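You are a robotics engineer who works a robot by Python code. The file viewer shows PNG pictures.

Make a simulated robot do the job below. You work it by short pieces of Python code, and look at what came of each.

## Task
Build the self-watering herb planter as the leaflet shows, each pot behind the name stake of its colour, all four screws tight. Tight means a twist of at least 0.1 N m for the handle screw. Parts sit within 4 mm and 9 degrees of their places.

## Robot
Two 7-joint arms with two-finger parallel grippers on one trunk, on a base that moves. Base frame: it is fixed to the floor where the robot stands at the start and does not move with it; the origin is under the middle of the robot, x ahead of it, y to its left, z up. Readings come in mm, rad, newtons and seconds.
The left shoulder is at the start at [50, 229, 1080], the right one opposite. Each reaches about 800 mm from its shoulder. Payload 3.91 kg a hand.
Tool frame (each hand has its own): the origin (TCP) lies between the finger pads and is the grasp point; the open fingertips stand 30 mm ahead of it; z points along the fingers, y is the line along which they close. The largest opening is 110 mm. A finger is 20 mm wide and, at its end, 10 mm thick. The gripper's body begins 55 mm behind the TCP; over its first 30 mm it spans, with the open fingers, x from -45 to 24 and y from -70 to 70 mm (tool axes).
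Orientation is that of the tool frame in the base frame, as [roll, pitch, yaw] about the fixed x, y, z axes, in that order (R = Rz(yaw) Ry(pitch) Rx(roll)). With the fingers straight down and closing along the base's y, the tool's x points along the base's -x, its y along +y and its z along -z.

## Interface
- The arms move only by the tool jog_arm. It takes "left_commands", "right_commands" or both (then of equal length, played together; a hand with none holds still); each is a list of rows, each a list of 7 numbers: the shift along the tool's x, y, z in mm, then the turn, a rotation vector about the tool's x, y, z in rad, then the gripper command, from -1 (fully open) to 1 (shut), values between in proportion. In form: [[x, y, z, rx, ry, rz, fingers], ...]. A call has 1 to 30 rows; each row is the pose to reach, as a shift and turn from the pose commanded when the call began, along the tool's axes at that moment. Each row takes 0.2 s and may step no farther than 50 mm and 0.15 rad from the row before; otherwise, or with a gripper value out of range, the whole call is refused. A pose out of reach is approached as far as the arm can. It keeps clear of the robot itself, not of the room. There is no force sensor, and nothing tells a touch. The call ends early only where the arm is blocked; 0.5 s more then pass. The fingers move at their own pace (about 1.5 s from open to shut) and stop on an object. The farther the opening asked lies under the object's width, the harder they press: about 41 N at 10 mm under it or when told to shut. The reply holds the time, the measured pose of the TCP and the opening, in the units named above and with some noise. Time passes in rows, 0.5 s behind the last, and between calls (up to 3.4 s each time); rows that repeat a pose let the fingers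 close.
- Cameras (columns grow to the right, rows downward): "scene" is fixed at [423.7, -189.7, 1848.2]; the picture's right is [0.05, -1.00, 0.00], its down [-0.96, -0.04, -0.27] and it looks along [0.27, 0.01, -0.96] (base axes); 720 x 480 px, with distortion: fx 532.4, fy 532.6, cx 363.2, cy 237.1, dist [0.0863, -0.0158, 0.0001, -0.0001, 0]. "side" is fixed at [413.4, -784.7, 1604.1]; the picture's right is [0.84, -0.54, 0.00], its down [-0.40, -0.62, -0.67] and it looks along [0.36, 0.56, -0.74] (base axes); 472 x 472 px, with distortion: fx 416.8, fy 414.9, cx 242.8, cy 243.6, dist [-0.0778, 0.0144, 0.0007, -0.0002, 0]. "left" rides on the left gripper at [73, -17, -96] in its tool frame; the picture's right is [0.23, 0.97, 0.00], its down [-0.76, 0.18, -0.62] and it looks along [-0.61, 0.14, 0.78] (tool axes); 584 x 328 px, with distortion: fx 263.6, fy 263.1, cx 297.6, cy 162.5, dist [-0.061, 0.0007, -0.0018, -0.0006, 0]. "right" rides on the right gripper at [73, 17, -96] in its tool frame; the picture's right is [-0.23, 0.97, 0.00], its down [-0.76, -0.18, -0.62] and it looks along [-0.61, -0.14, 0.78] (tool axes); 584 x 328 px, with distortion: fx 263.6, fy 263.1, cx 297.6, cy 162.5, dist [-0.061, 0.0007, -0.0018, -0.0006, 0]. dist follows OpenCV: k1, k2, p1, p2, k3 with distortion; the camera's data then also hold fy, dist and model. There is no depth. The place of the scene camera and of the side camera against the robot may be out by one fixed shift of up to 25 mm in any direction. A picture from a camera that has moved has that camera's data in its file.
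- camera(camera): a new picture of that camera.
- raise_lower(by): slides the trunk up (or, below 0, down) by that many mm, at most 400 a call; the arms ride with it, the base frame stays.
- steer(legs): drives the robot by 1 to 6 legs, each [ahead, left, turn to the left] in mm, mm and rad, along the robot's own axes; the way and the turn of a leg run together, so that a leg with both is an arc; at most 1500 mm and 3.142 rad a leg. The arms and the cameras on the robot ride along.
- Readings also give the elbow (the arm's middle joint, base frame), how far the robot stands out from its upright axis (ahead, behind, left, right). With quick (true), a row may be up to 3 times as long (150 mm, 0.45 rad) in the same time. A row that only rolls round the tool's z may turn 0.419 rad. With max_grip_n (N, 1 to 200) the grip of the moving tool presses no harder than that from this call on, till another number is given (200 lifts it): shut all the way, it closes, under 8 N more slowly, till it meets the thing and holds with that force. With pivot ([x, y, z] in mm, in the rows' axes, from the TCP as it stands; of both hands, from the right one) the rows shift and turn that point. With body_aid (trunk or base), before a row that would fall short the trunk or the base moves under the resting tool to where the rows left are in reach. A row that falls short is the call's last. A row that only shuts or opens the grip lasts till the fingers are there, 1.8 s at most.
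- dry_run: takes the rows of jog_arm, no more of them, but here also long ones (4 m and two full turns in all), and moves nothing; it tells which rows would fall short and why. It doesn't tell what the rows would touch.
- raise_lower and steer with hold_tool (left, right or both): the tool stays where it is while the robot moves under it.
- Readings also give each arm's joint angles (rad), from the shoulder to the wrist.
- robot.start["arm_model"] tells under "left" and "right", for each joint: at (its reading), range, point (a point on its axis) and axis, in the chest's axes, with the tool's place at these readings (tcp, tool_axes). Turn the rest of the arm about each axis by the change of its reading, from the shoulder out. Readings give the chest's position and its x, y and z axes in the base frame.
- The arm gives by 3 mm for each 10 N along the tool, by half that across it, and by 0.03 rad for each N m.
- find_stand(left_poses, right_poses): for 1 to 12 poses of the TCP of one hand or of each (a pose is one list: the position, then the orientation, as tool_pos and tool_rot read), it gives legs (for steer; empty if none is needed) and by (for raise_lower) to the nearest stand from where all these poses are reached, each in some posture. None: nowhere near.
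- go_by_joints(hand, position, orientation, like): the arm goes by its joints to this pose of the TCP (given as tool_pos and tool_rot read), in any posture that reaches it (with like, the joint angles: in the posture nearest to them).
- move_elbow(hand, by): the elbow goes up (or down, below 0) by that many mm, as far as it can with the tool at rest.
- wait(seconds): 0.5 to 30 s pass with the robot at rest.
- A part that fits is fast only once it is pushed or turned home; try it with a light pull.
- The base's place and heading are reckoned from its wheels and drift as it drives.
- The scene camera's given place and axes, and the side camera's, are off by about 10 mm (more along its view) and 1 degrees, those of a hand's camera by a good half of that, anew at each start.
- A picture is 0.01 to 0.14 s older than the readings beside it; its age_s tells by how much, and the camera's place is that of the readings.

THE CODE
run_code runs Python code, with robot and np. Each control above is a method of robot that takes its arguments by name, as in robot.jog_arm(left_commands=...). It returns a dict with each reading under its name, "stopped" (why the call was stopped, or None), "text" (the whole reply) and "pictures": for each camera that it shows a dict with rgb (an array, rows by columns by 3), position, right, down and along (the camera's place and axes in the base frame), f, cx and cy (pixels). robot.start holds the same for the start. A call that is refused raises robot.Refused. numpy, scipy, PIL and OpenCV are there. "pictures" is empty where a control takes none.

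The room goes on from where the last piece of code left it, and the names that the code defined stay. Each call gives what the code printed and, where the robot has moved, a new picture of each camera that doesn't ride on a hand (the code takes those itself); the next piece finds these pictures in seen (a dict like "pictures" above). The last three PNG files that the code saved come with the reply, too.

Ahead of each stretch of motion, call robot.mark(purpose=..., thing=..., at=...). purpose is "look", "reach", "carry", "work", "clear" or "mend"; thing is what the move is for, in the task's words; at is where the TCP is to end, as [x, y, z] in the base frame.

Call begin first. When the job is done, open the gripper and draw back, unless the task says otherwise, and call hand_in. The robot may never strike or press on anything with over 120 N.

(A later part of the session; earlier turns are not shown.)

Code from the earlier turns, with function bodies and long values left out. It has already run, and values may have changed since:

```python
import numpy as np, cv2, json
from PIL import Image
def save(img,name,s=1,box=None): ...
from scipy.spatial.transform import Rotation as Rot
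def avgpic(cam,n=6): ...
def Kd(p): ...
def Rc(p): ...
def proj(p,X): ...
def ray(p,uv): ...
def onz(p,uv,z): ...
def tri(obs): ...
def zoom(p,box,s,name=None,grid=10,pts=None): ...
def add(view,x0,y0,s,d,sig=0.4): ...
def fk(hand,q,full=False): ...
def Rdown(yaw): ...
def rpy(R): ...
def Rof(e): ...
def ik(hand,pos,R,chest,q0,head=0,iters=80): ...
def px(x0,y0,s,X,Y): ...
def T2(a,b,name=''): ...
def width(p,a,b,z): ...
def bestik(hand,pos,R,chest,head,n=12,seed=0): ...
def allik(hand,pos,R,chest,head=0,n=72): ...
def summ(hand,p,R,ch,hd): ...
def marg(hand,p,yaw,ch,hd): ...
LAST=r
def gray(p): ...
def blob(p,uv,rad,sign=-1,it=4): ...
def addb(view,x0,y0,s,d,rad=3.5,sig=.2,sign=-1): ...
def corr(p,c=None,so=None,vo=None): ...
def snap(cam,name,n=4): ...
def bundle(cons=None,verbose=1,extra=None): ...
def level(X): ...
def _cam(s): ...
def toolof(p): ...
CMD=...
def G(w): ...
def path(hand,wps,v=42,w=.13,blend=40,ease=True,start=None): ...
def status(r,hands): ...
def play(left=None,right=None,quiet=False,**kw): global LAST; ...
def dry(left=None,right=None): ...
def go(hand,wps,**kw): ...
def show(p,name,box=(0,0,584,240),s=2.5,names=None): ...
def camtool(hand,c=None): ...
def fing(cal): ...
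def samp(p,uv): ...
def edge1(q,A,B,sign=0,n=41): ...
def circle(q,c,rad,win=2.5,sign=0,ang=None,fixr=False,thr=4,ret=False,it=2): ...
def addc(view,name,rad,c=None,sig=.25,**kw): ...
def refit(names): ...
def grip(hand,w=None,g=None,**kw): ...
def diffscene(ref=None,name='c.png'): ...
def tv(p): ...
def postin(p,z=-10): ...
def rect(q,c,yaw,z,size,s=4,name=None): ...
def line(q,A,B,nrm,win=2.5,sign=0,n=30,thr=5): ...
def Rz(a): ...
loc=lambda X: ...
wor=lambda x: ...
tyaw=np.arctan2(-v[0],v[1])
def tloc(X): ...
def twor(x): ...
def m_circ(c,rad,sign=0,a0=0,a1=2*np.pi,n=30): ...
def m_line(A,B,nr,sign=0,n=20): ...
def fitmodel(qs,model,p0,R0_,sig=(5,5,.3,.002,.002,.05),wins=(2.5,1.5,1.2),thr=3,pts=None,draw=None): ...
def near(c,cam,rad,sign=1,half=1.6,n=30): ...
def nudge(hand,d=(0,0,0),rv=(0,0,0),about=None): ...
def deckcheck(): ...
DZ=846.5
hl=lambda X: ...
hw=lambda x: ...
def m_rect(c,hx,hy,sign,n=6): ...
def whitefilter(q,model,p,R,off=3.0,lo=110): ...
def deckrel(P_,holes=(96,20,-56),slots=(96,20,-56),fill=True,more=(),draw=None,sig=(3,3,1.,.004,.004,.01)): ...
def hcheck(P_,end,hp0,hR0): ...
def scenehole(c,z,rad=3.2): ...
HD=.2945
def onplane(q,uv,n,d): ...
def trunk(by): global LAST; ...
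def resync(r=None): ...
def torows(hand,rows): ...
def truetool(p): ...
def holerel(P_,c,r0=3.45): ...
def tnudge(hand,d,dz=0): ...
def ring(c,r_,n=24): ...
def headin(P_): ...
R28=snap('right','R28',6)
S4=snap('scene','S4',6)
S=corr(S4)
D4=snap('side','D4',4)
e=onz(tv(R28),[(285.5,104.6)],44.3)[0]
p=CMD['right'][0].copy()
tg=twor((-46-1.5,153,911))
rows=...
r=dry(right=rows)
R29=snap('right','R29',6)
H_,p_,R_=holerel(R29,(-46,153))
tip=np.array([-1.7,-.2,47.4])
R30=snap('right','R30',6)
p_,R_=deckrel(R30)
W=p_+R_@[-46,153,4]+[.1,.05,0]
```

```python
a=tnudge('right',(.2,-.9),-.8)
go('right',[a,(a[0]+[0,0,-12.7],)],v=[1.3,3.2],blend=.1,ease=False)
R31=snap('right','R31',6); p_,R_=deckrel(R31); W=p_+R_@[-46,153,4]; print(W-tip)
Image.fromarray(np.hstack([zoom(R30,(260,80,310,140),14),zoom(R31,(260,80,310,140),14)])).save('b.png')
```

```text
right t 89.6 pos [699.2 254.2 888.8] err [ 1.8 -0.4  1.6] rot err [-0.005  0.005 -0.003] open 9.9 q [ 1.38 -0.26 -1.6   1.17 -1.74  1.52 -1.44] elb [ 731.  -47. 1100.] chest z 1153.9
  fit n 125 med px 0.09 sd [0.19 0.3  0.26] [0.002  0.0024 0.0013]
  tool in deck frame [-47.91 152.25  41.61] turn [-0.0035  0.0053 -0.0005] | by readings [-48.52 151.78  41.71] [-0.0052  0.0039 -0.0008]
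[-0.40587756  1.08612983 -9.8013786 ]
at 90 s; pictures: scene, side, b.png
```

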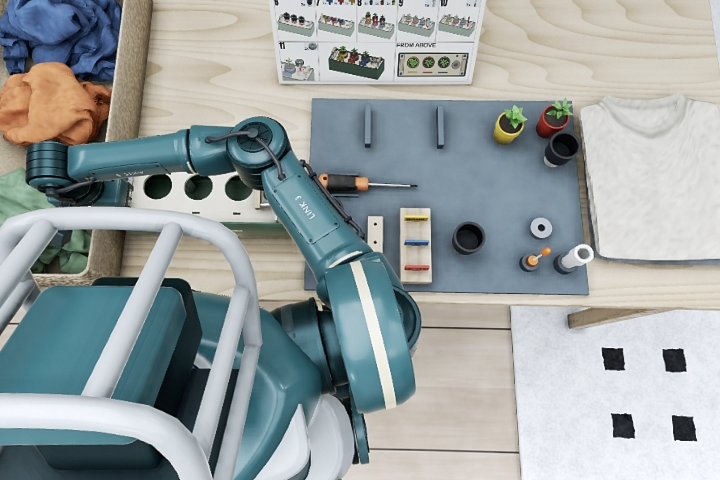

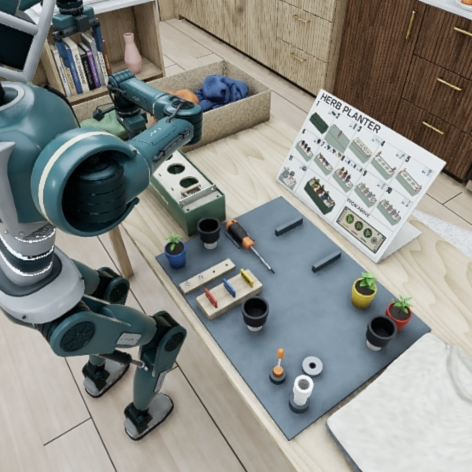

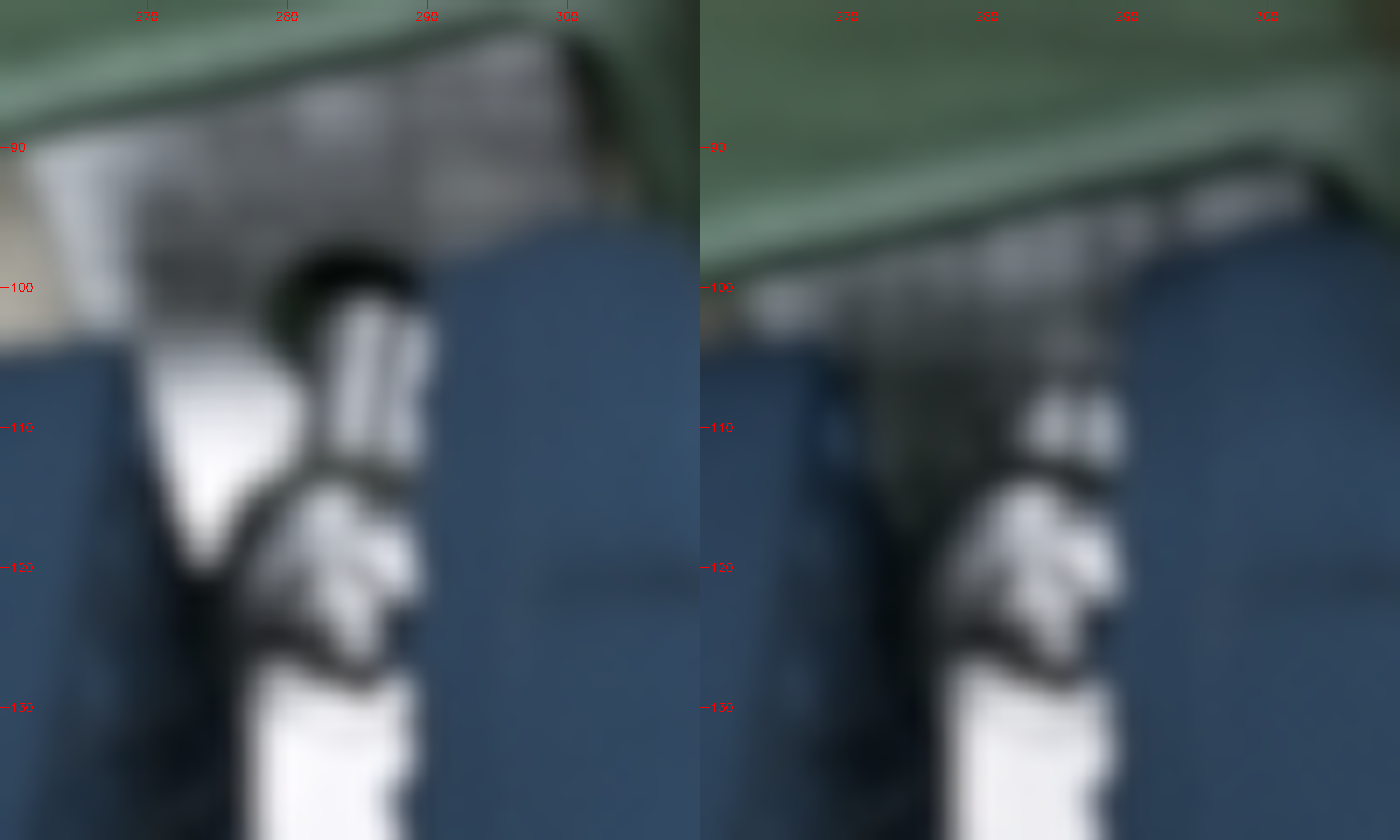

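```python
S=corr(S4)
print('plate edge',tloc(onz(S,[px(225,150,13,672,168),px(225,150,13,664,912)],869)).tolist())
print('bar',tloc(onz(S,[px(225,150,13,383,372),px(225,150,13,462,372),px(225,150,13,385,750),px(225,150,13,462,750)],860.3)).tolist())
def Rx(a): return Rot.from_euler('x',a).as_matrix()
def tilt(th,ya=0): return Rz(tyaw+ya)@Rx(np.radians(th))@Rdown(-np.pi/2)
ch=np.array(LAST['chest position'])
for th in(-15,-25,-35,-45):
    R=tilt(th); print(th,end=' '); summ('right',np.round(twor((0,-95,853))-30*R[:,2]),R,ch,HD)
for th in(40,50,60,70):
    R=tilt(th); print(th,end=' '); summ('right',np.round(twor((0,-153,882))-30*R[:,2]),R,ch,HD)
zoom(R29,(0,160,90,240),12,'a.png')
```

```text
plate edge [[54.8, -129.4, 869.0], [-58.1, -134.1, 869.0]]
bar [[25.7, -87.7, 860.3], [25.9, -99.1, 860.3], [-31.9, -91.5, 860.3], [-31.7, -102.5, 860.3]]
-15 [754.  16. 882.] d=406 | +1 n=17 mg=0.55 q=[1.7, 0.3, -2.0, 1.8, -1.5, 1.4, 0.2] ez=1189 | -1 n=2 mg=0.54 q=[1.7, 0.3, -1.9, 1.8, 1.6, -1.5, -3.0] ez=1171
-25 [754.  21. 880.] d=435 | +1 n=15 mg=0.47 q=[1.7, 0.2, -2.0, 1.7, -1.4, 1.5, 0.2] ez=1184
-35 [753.  25. 878.] d=464 | +1 n=12 mg=0.39 q=[1.7, 0.0, -2.1, 1.6, -1.3, 1.6, 0.1] ez=1189
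-45 [753.  29. 874.] d=493 | +1 n=9 mg=0.27 q=[1.7, -0.1, -2.2, 1.4, -1.2, 1.7, 0.1] ez=1183
40 [756. -69. 905.] d=298 | +1 n=28 mg=0.26 q=[1.7, 1.2, -2.1, 2.3, -1.5, 0.6, -0.4] ez=1159 | -1 n=27 mg=0.26 q=[1.7, 1.2, -2.1, 2.3, 1.6, -0.6, 2.7] ez=1159
50 [756. -73. 901.] d=308 | +1 n=29 mg=0.30 q=[1.7, 1.3, -2.2, 2.2, -1.2, 0.4, -0.9] ez=1154 | -1 n=29 mg=0.30 q=[1.7, 1.3, -2.2, 2.2, 2.0, -0.4, 2.3] ez=1154
60 [756. -76. 897.] d=323 | +1 n=27 mg=0.35 q=[1.3, 1.3, -1.9, 2.2, -0.7, 0.4, -1.4] ez=1127 | -1 n=29 mg=0.35 q=[1.3, 1.3, -1.9, 2.2, 2.4, -0.4, 1.7] ez=1127
70 [756. -78. 892.] d=343 | +1 n=26 mg=0.43 q=[1.2, 1.3, -1.9, 2.1, -0.1, 0.4, -2.1] ez=1114 | -1 n=27 mg=0.43 q=[0.1, 1.2, -0.7, 2.1, 2.3, -0.6, 1.6] ez=1043
at 90 s; pictures: a.png
```

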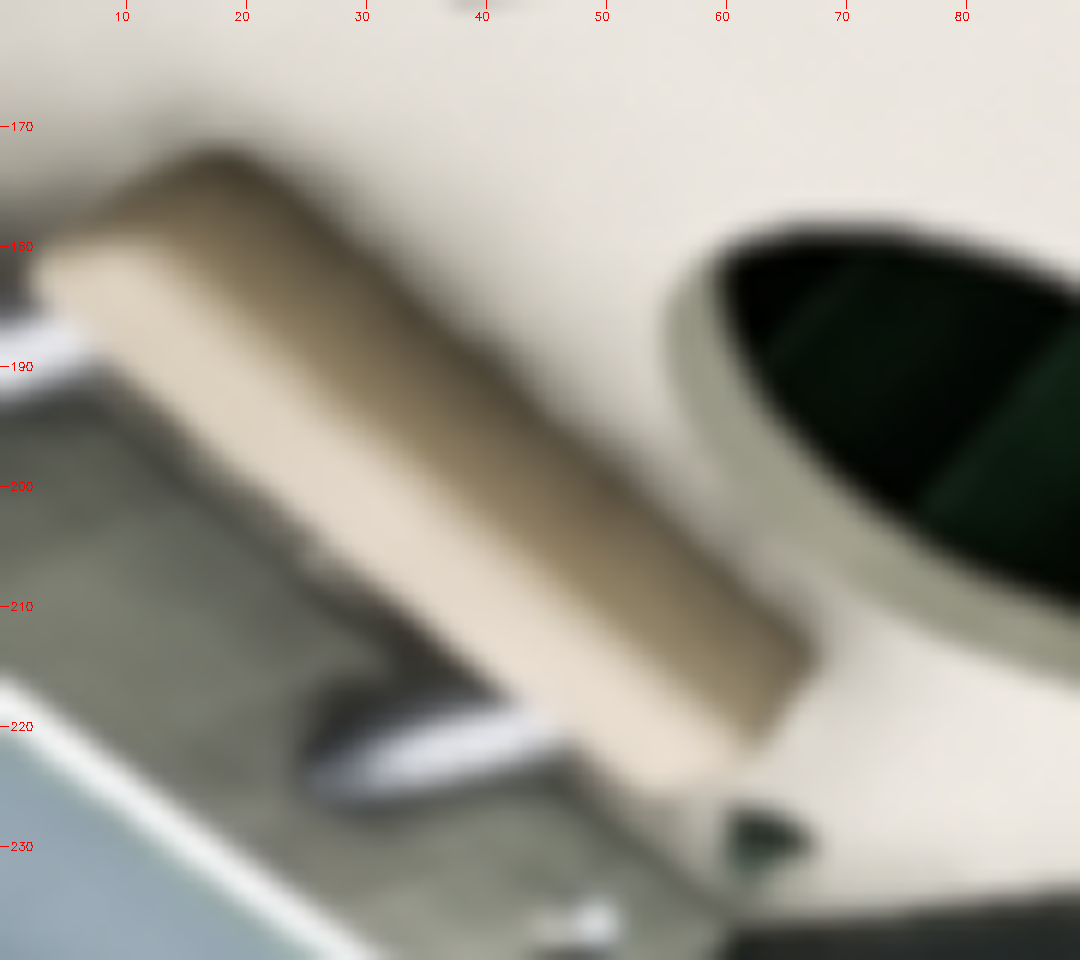

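```python
p=CMD['right'][0].copy()
Rg=tilt(-38,.045); bc=twor((-3,-95.3,853.8)); g=bc-Rg@[4,0,27.3]
rows=path('right',[([p[0],p[1]-1,945],None,G(19)),(twor((-10,20,950)),Rz(.3)@tilt(-20),G(76)),(g-42*Rg[:,2],Rg)],v=[22,40,35],blend=22,start=[p,CMD['right'][1],G(19)])
Rp=tilt(58.5); gp=twor((0,-153,846.5+36.3))-Rp@[4,0,27.3]
more=path('right',[(g,),(g+[0,0,50],),(gp+[0,0,30],Rp),(gp,)],start=rows[-1])
r=dry(right=rows+more); assert 'every row' in r['text']
robot.mark(purpose='clear',thing='screw',at=[p[0],p[1],945])
grip('right',19,quiet=True)
robot.mark(purpose='mend',thing='handle',at=list(map(float,g)))
play(right=rows)
R32=snap('right','R32',6); p_,R_=deckrel(R32,draw=('a.png',(0,0,584,240),2.5))
S5=snap('scene','S5'); zoom(S5,(100,145,310,240),7,'c.png')
```

```text
DRY every row is in reach
right t 93.9 pos [750.1  44.5 910.1] err [ 2.  -2.4 -0.8] rot err [-0.004  0.001 -0.003] open 75.9 q [ 1.69 -0.02 -2.02  1.49 -1.33  1.8   0.1 ] elb [ 771. -113. 1182.] chest z 1154.4
  fit n 26 med px 0.11 sd [0.36 0.32 0.71] [0.0039 0.0039 0.0065]
  tool in deck frame [ -3.04 -55.82  62.31] turn [-0.5087 -0.5287 -1.4725] | by readings [ -4.55 -57.01  63.65] [-0.5094 -0.5277 -1.4683]
at 94 s; pictures: scene, side, a.png, c.png
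```

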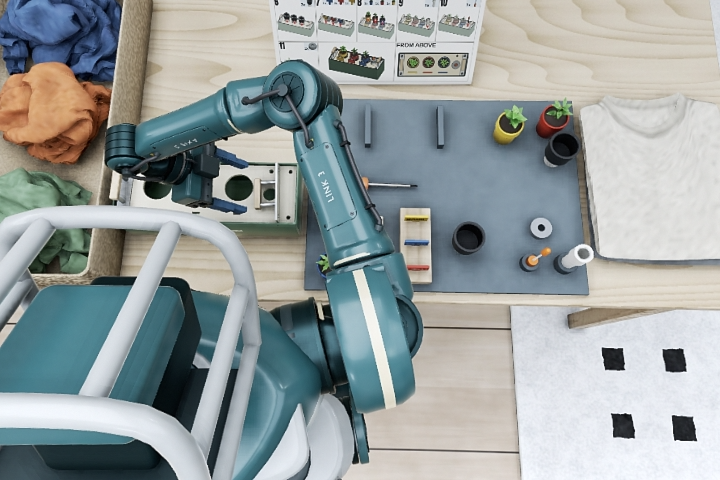

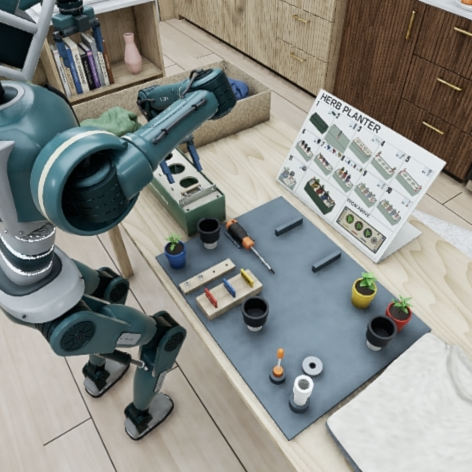

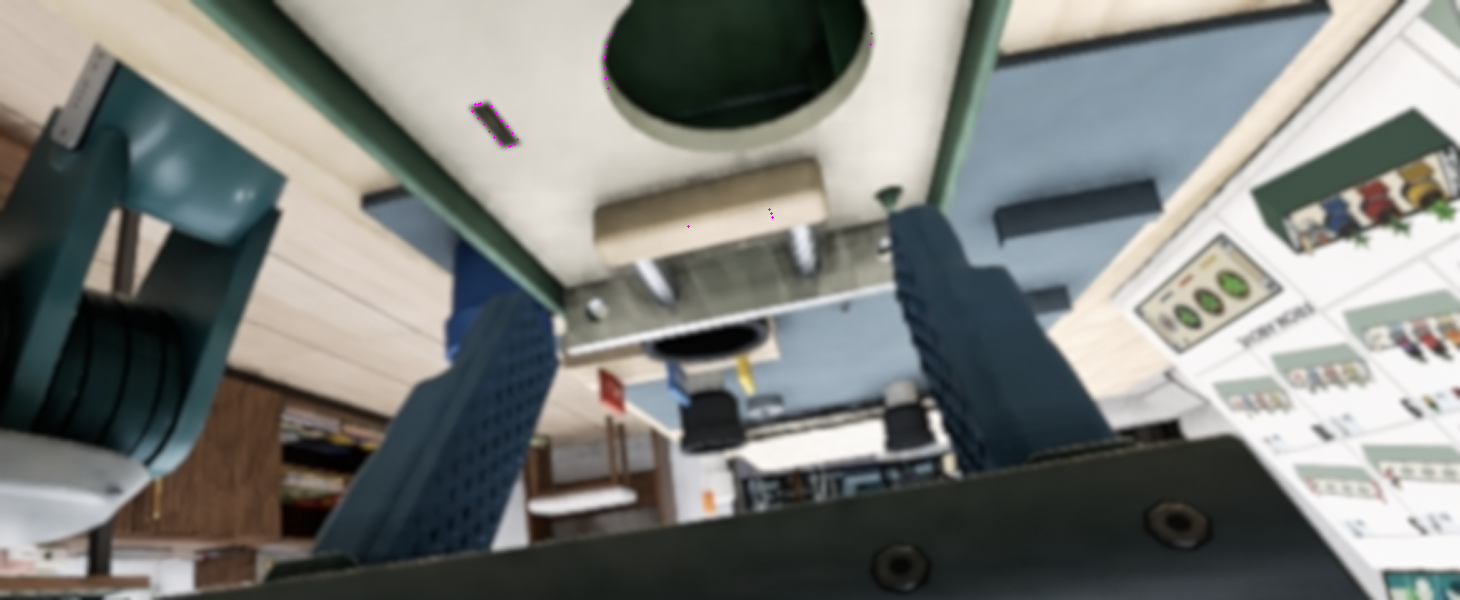

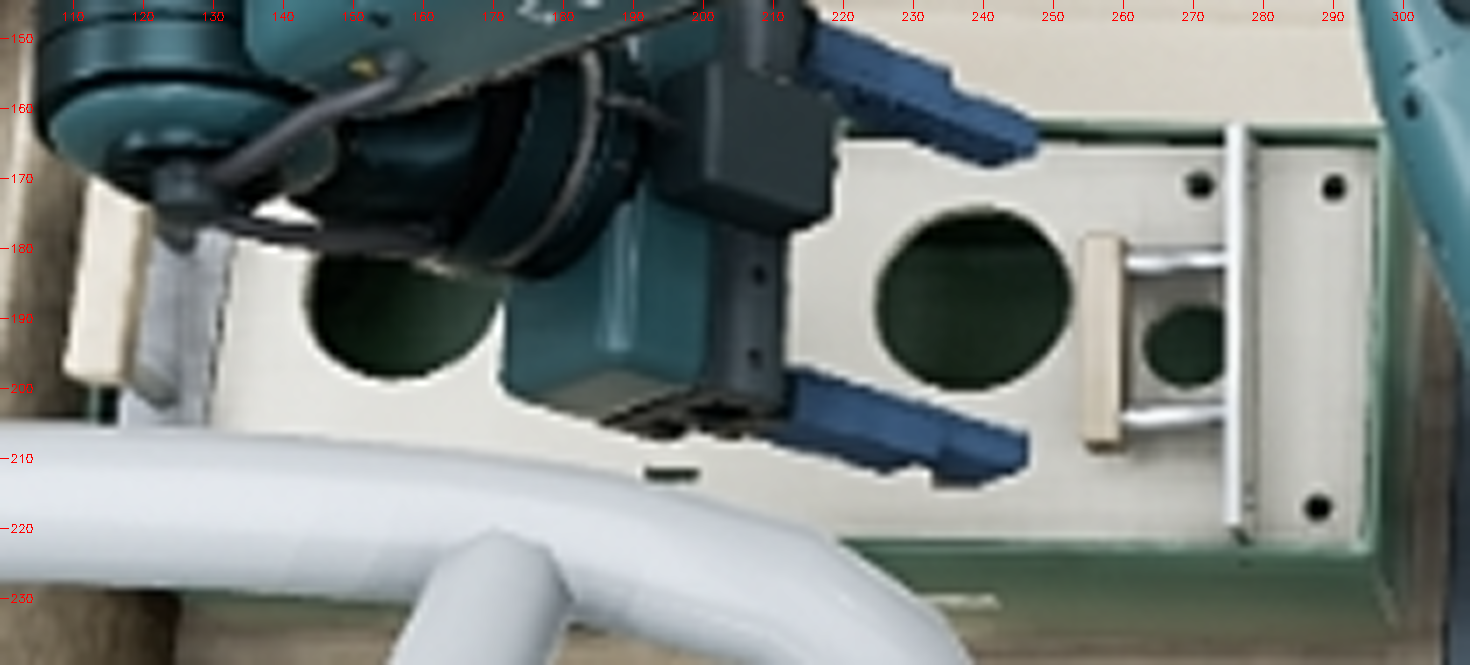

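```python
Rh=Rz(tyaw+.045)@Rx(np.radians(-96.5)); oh=bc-Rh@[0,0,32.5]
def hpts():
    P_=[(a,b,z) for a in(-30,30) for b in(-7,7) for z in(26,39)]+[(a,b,0) for a in np.linspace(-56.6,56.6,12) for b in(-11.3,11.3)]
    for x in(-46,46): P_+=[tuple(a) for a in ring((x,0,0),3.4,12)]
    return np.array(P_,float)
Xd=tloc(hpts()@Rh.T+oh)-[0,0,DZ]; Xt=Xd@R_.T+p_
zoom(R32,(210,45,380,160),8,'a.png',pts=proj(tv(R32),Xt))
print(Xd[:8]); print('bar in tool',p_+R_@(tloc(bc)[0]-[0,0,DZ]))
```

```text
[[ -32.7 -102.3   15. ]
 [ -33.3  -89.4   13.5]
 [ -32.6 -103.9    1.1]
 [ -33.2  -91.    -0.4]
 [  27.2  -99.6   15. ]
 [  26.6  -86.7   13.5]
 [  27.3 -101.2    1.1]
 [  26.7  -88.3   -0.4]]
bar in tool [ 2.95756489 -1.43941729 67.62490288]
at 94 s; pictures: a.png
```

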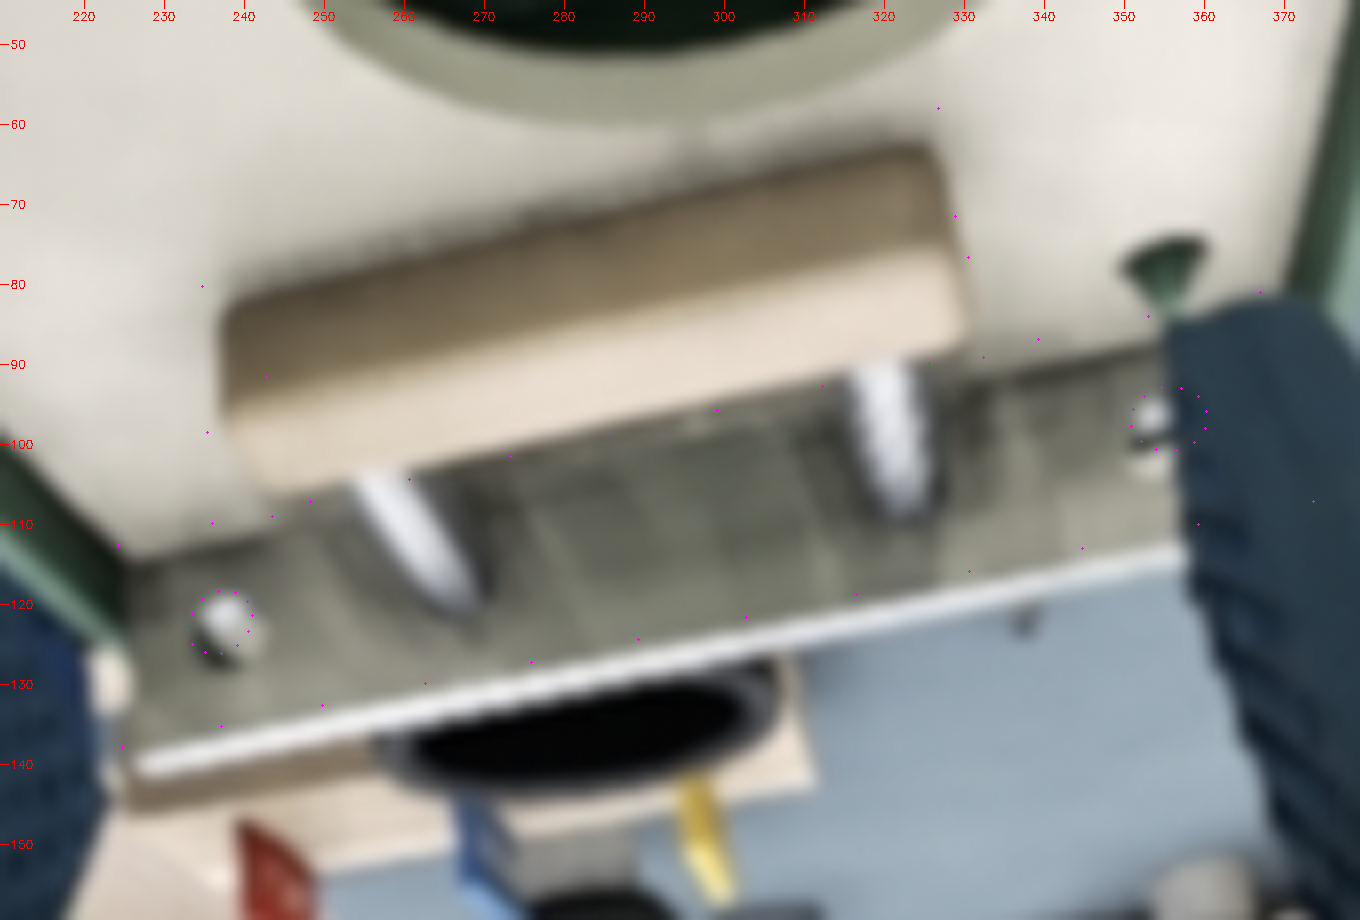

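```python
p,R,_=CMD['right']
go('right',[(p+R@[-1.6,-1.2,40.2],)],v=14)
grip('right',0,max_grip_n=200)
R33=snap('right','R33',6); zoom(R33,(130,40,460,230),4,'a.png',grid=20)
```

```text
right t 95.0 pos [750.6  20.7 879.7] err [ 1.8 -0.1 -0.5] rot err [-0.001  0.001 -0.004] open 75.9 q [ 1.65  0.03 -2.07  1.56 -1.39  1.74  0.12] elb [ 779. -123. 1172.] chest z 1154.3
right t 96.1 pos [750.6  20.8 879.7] err [ 1.8 -0.  -0.5] rot err [-0.004  0.    -0.003] open 59.0 q [ 1.65  0.03 -2.07  1.56 -1.39  1.74  0.12] elb [ 779. -123. 1172.] chest z 1154.3
at 96 s; pictures: scene, side, a.png
```

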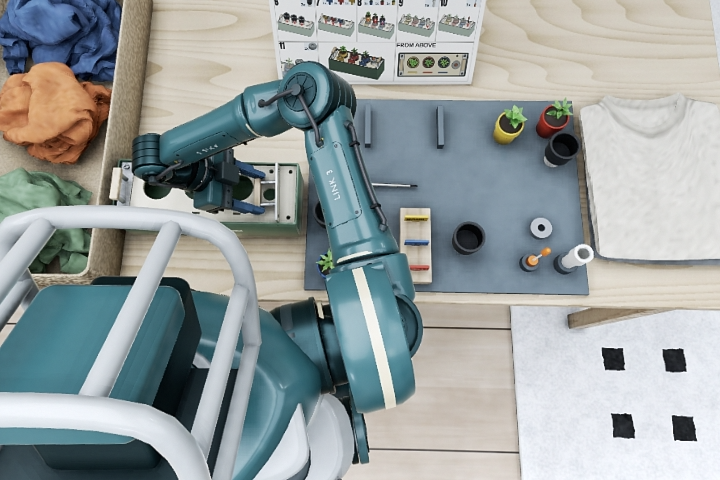

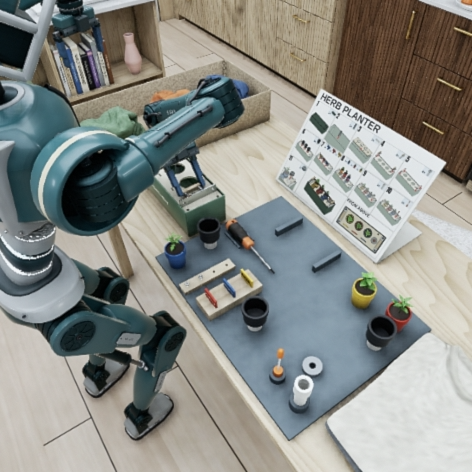

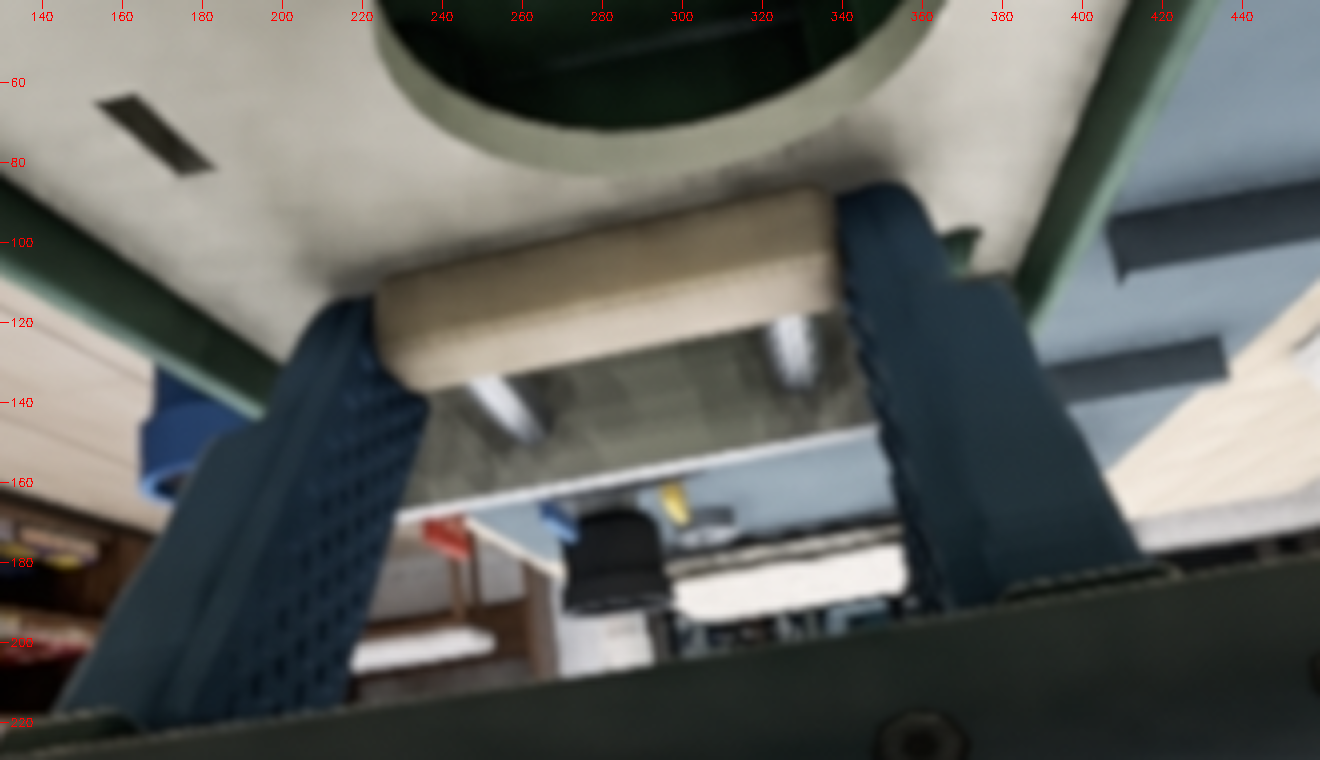

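```python
def ppath(hand,piv,wps,start=None,**kw):
    piv=np.array(piv,float); p,R,g=start or CMD[hand]
    return [(a-b@piv,b,c) for a,b,c in path(hand,wps,start=[p+R@piv,R,g],**kw)]
piv=np.array([3.5,0,27.4]); p,R,_=CMD['right']; b0=p+R@piv
rows=ppath('right',piv,[(b0+[2,0,45],),(twor((0,-153,903)),tilt(58.5)),(twor((0,-153,896)),)],v=[18,30,10],w=.11,blend=12)
r=dry(right=rows); assert 'every row' in r['text']
robot.mark(purpose='mend',thing='handle',at=list(map(float,rows[-1][0]-[0,0,13])))
play(right=rows)
R34=snap('right','R34',6); p_,R_=deckrel(R34,draw=('a.png',(0,0,584,240),2.5))
S5=snap('scene','S5',6); zoom(S5,(245,145,330,240),12,'c.png')
zoom(R34,(170,60,400,200),6,'b.png')
```

```text
DRY every row is in reach
right t 101.3 pos [757.  -74.5 906.9] err [ 0.7  0.8 -0.4] rot err [-0.008  0.001 -0.001] open 59.0 q [ 1.22  1.36 -1.75  2.18 -0.93  0.4  -1.21] elb [ 643. -488. 1124.] chest z 1157.9
  fit n 48 med px 0.06 sd [0.3  0.23 0.63] [0.0038 0.0039 0.0041]
  tool in deck frame [   1.76 -179.6    59.4 ] turn [ 0.788   0.7908 -1.422 ] | by readings [   0.6  -178.73   60.17] [ 0.7876  0.7907 -1.4232]
at 101 s; pictures: scene, side, a.png, c.png, b.png
```

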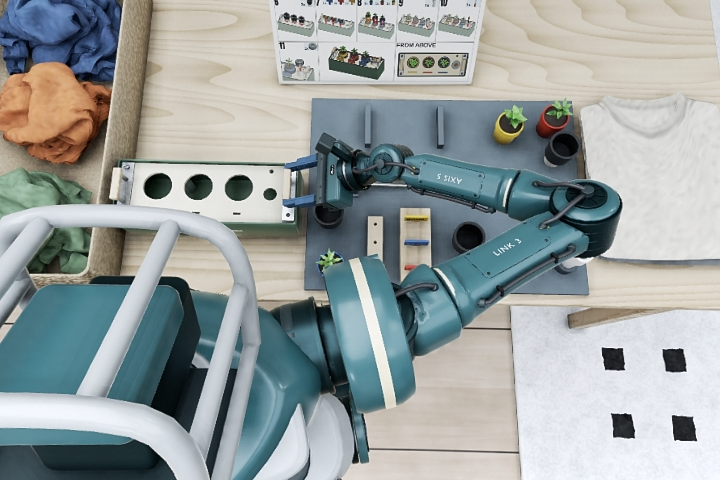

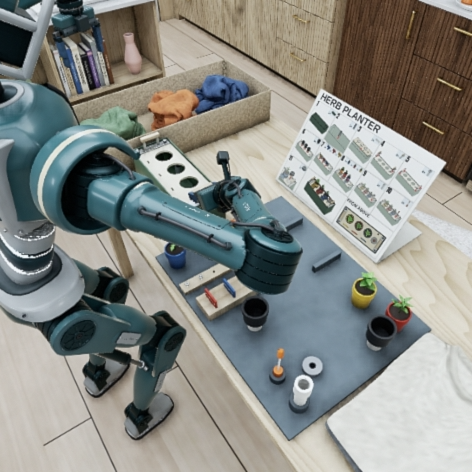

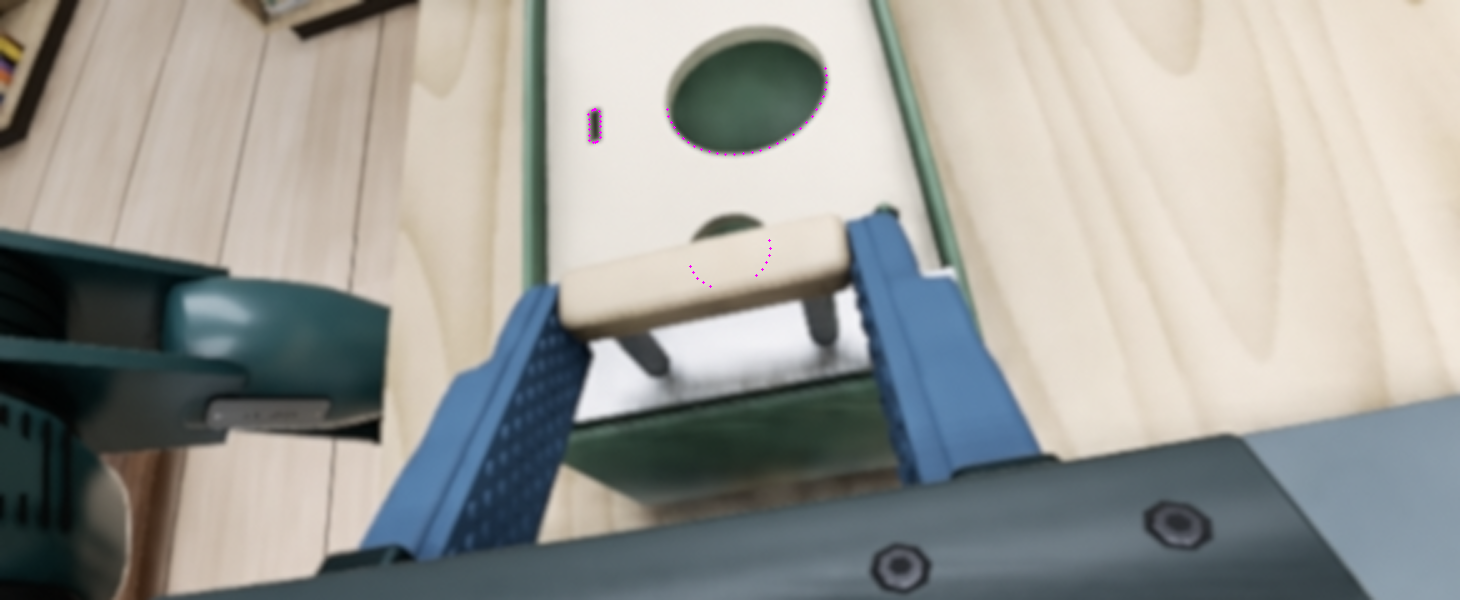

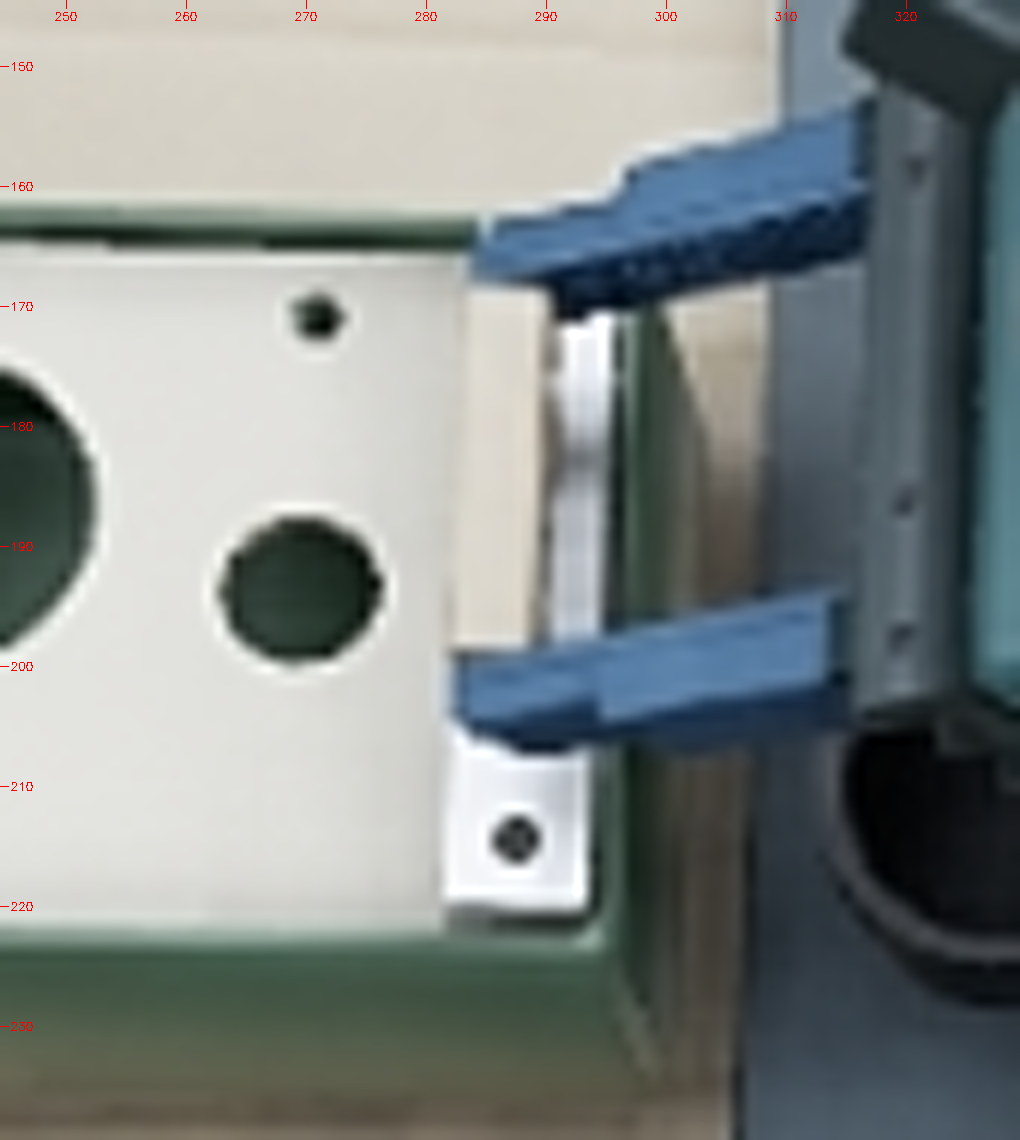

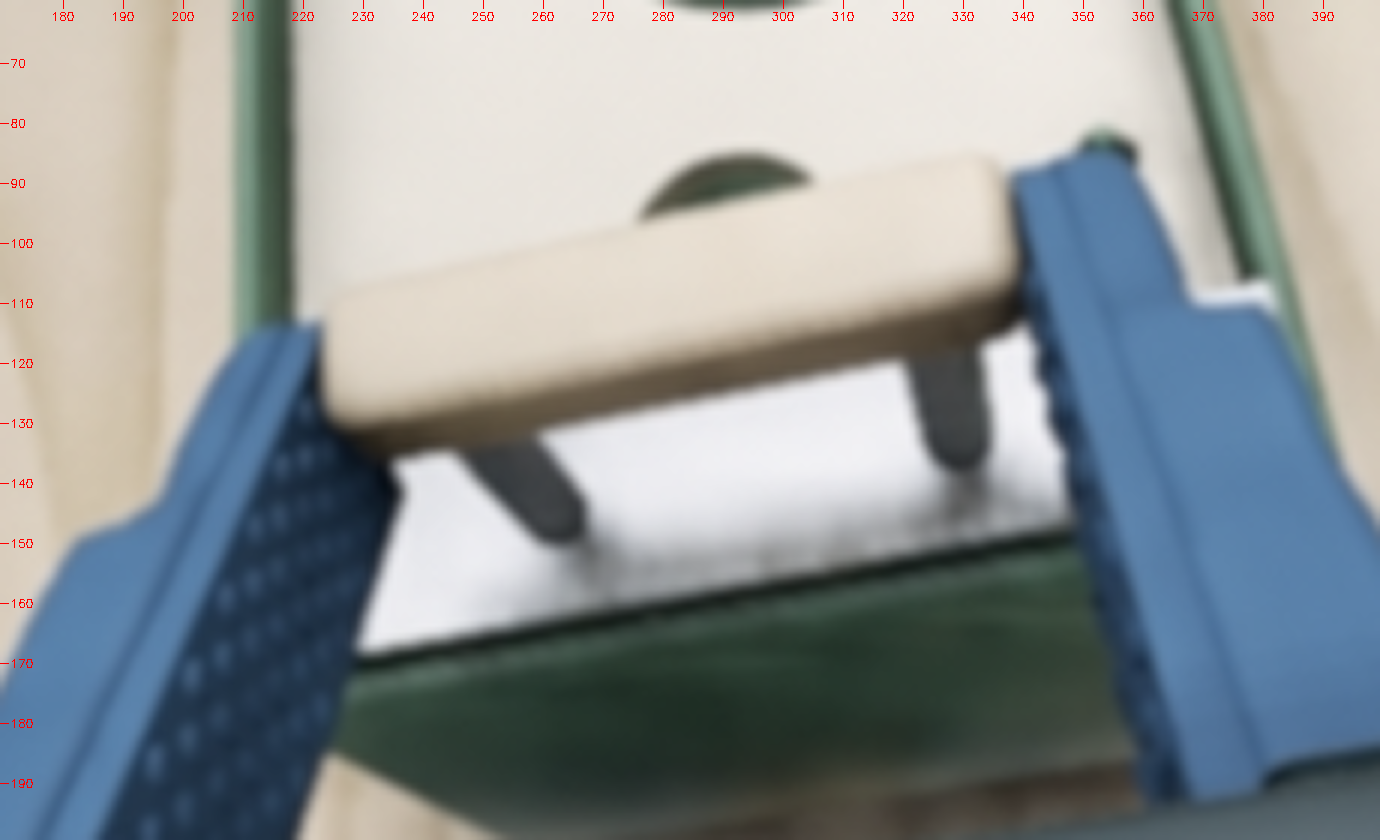

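```python
def camindeck(P_,p,R):
    q=tv(P_); q2=dict(q); q2['position']=R.T@(q['position']-p); q2['right'],q2['down'],q2['along']=(R.T@Rc(q)).T; return q2
def scenedeck(S_):
    q=corr(S_); q2=dict(q); q2['position']=(q['position']-twor((0,0,DZ)))@Rz(tyaw); q2['right'],q2['down'],q2['along']=(Rz(tyaw).T@Rc(q)).T; return q2
mh=m_line((-36,-11.3,0),(30,-11.3,0),(0,-1,0),-1)+m_circ((-22,0,0),3.3,1,-2.9,-.2,12)+m_circ((22,0,0),3.3,1,-2.9,-.2,12)+m_line((47,11.3,0),(54,11.3,0),(0,1,0),-1,5)
ms=m_circ((-46,0,0),3.45,1,n=16)+m_line((-54,-11.3,0),(-38,-11.3,0),(0,-1,0),-1,8)+m_line((-15,-11.3,0),(30,-11.3,0),(0,-1,0),-1,12)+m_line((-56.6,-8,0),(-56.6,8,0),(-1,0,0),-1,8)
def hfit(P_,S_,z0,sz=1.5):
    p_,R_=deckrel(P_,more=m_circ((0,-116,0),12.25,1,.7,2.4,10)+m_line((-57.6,-110,0),(-57.6,-20,0),(-1,0,0),-1,12),fill=False); qh=camindeck(P_,p_,R_); qs=scenedeck(S_)
    a,b=fitmodel([qh,qs],[mh,ms],[0,-153,z0],np.eye(3),sig=(2,2,sz,.02,.006,.01),wins=(3,2,1.5),draw=('b.png',(170,60,400,200),6))
    print('handle',np.round(a,2),np.round(Rot.from_matrix(b).as_rotvec(),3),'holes',[np.round(a+b@[x,0,0]-[x,-153,4],2).tolist() for x in(-46,46)])
    print(' bar top corners',np.round(onz(qh,[px(170,60,6,325,298),px(170,60,6,1000,150),px(170,60,6,328,422),px(170,60,6,1015,278)],a[2]+38.3),1).tolist())
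    return a,b
a,b=hfit(R34,S5,16)
```

```text
fit n 70 med px 0.11 sd [0.27 0.2  0.55] [0.0033 0.0034 0.0037]
  tool in deck frame [   1.58 -179.86   59.41] turn [ 0.7896  0.7906 -1.4225] | by readings [   0.6  -178.73   60.17] [ 0.7876  0.7907 -1.4232]
  fit n 92 med px 0.1 sd [0.12 0.19 0.47] [0.0175 0.0056 0.0033]
handle [   1.31 -154.43   13.01] [ 0.006 -0.001 -0.004] holes [[1.31, -1.25, 8.96], [1.31, -1.6, 9.06]]
 bar top corners [[-29.0, -146.6, 51.3], [31.2, -146.7, 51.3], [-29.0, -159.0, 51.3], [30.3, -158.9, 51.3]]
at 101 s; pictures: b.png
```

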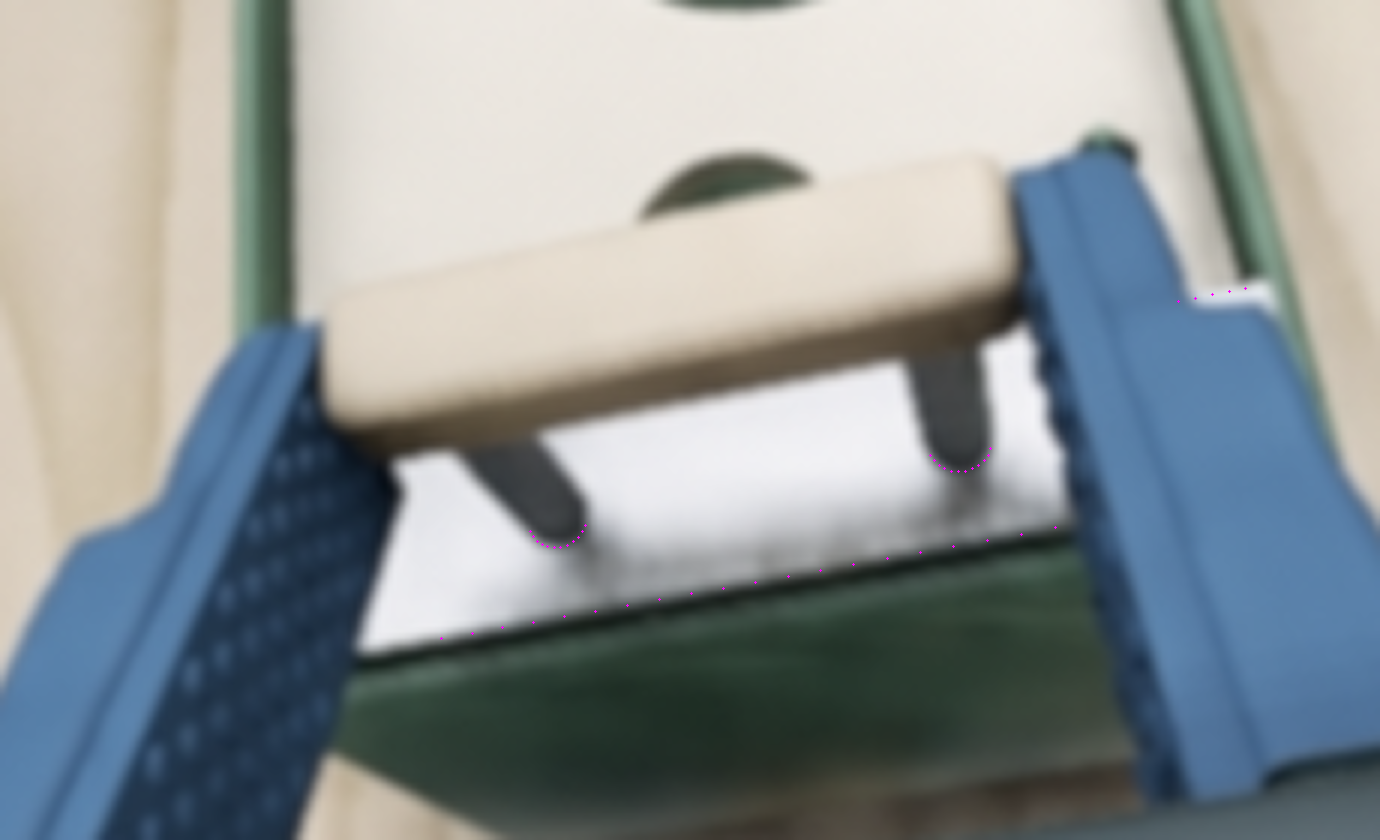

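```python
c=twor((a[0],a[1],DZ+a[2]))
n1=nudge('right',(-1.3,1.5,-1.5),(.02,0,.003),about=c)
go('right',[n1,(n1[0]+[0,0,-5.5],)],v=[3,4],blend=.1,ease=False)
R35=snap('right','R35',6); S5=snap('scene','S5',6); a,b=hfit(R35,S5,6)
```

```text
right t 102.1 pos [755.6 -74.8 903.7] err [ 0.5 -0.   3.9] rot err [ 0.004 -0.026 -0.01 ] open 59.2 q [ 1.17  1.36 -1.73  2.18 -0.86  0.36 -1.32] elb [ 642. -485. 1120.] chest z 1157.6
  fit n 64 med px 0.08 sd [0.29 0.21 0.59] [0.0034 0.0036 0.0039]
  tool in deck frame [  -0.39 -178.67   56.5 ] turn [ 0.8309  0.7932 -1.4051] | by readings [  -1.13 -176.6    57.98] [ 0.8315  0.7909 -1.4007]
  fit n 91 med px 0.11 sd [0.11 0.21 0.45] [0.0174 0.0056 0.0035]
handle [   0.67 -152.24   10.26] [ 0.001 -0.     0.005] holes [[0.67, 0.54, 6.25], [0.67, 0.98, 6.28]]
 bar top corners [[-30.7, -144.9, 48.6], [29.7, -144.2, 48.6], [-30.5, -157.6, 48.6], [28.7, -156.9, 48.6]]
at 102 s; pictures: scene, side, b.png
```

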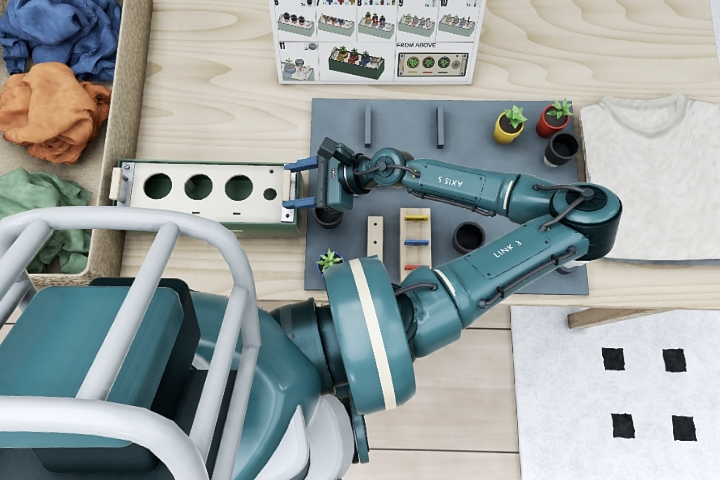

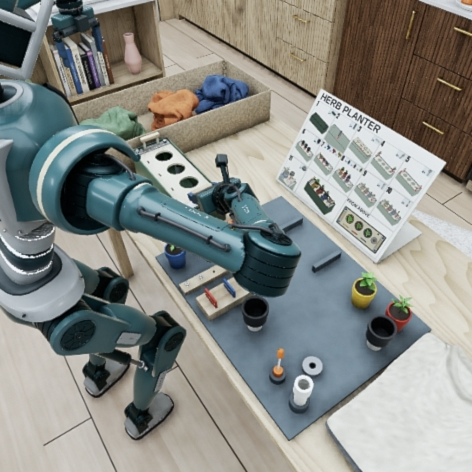

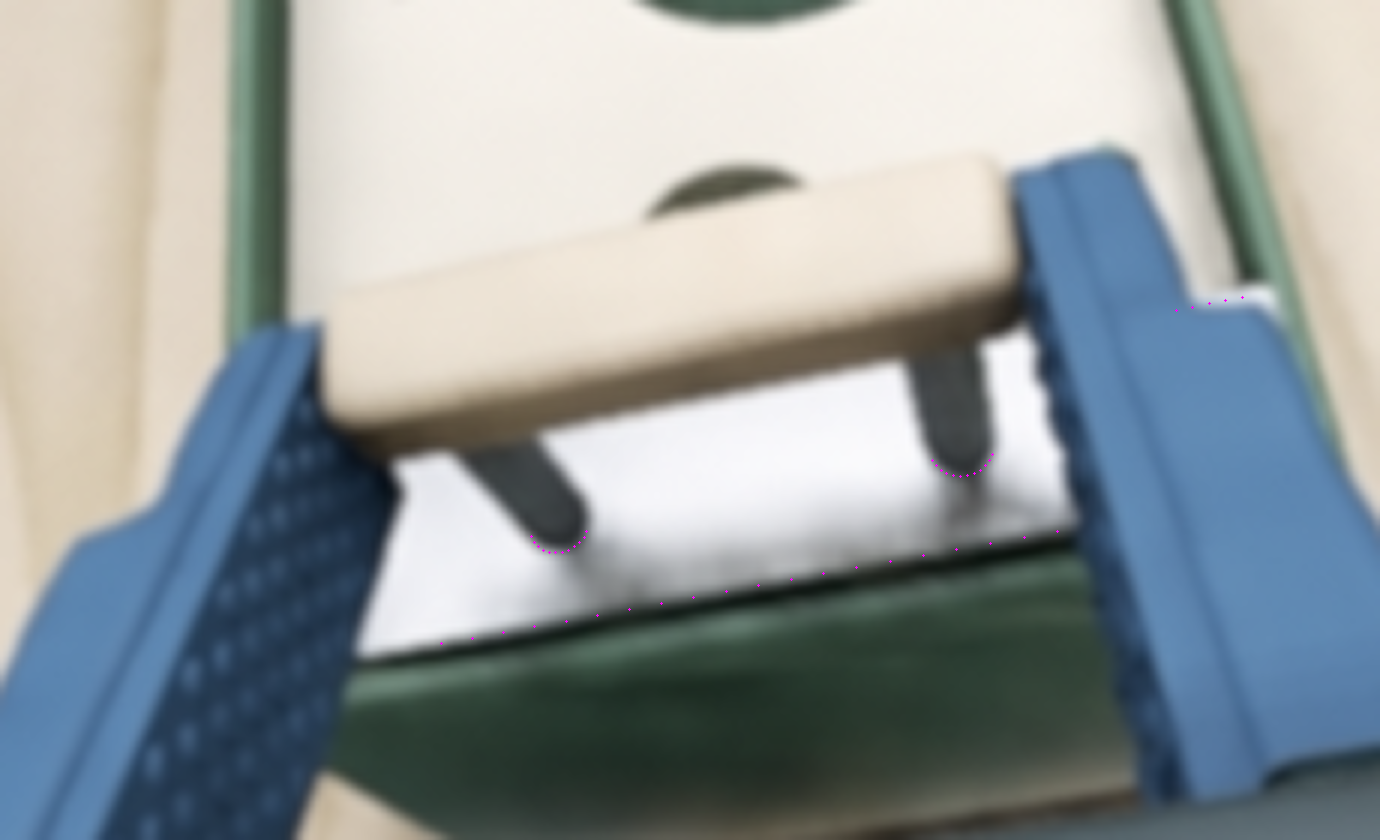

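```python
n1=nudge('right',(0,0,5.5))
go('right',[n1,(n1[0]+[-1.3,-.3,0],)],v=[6,2],blend=.1,ease=False)
R35=snap('right','R35',6); S5=snap('scene','S5',6); a,b=hfit(R35,S5,12)
zoom(R35,(340,80,400,130),14,'c.png'); zoom(S5,(275,200,305,230),24,'a.png')
```

```text
right t 102.9 pos [754.  -76.9 905.6] err [ 0.2 -1.8  0.3] rot err [-0.005  0.002 -0.006] open 59.1 q [ 1.18  1.36 -1.74  2.18 -0.87  0.38 -1.28] elb [ 642. -485. 1124.] chest z 1157.1
  fit n 70 med px 0.1 sd [0.27 0.19 0.53] [0.0033 0.0034 0.0037]
  tool in deck frame [  -1.24 -180.03   57.27] turn [ 0.8098  0.8046 -1.4161] | by readings [  -2.22 -178.76   58.78] [ 0.8075  0.8042 -1.4176]
  fit n 89 med px 0.08 sd [0.12 0.19 0.42] [0.0168 0.0056 0.0034]
handle [  -1.24 -153.9    10.72] [ 0.006 -0.001 -0.002] holes [[-1.24, -0.8, 6.68], [-1.24, -1.01, 6.75]]
 bar top corners [[-32.1, -145.9, 49.0], [28.6, -146.0, 49.0], [-32.0, -158.6, 49.0], [27.6, -158.5, 49.0]]
at 103 s; pictures: scene, side, b.png, c.png, a.png
```

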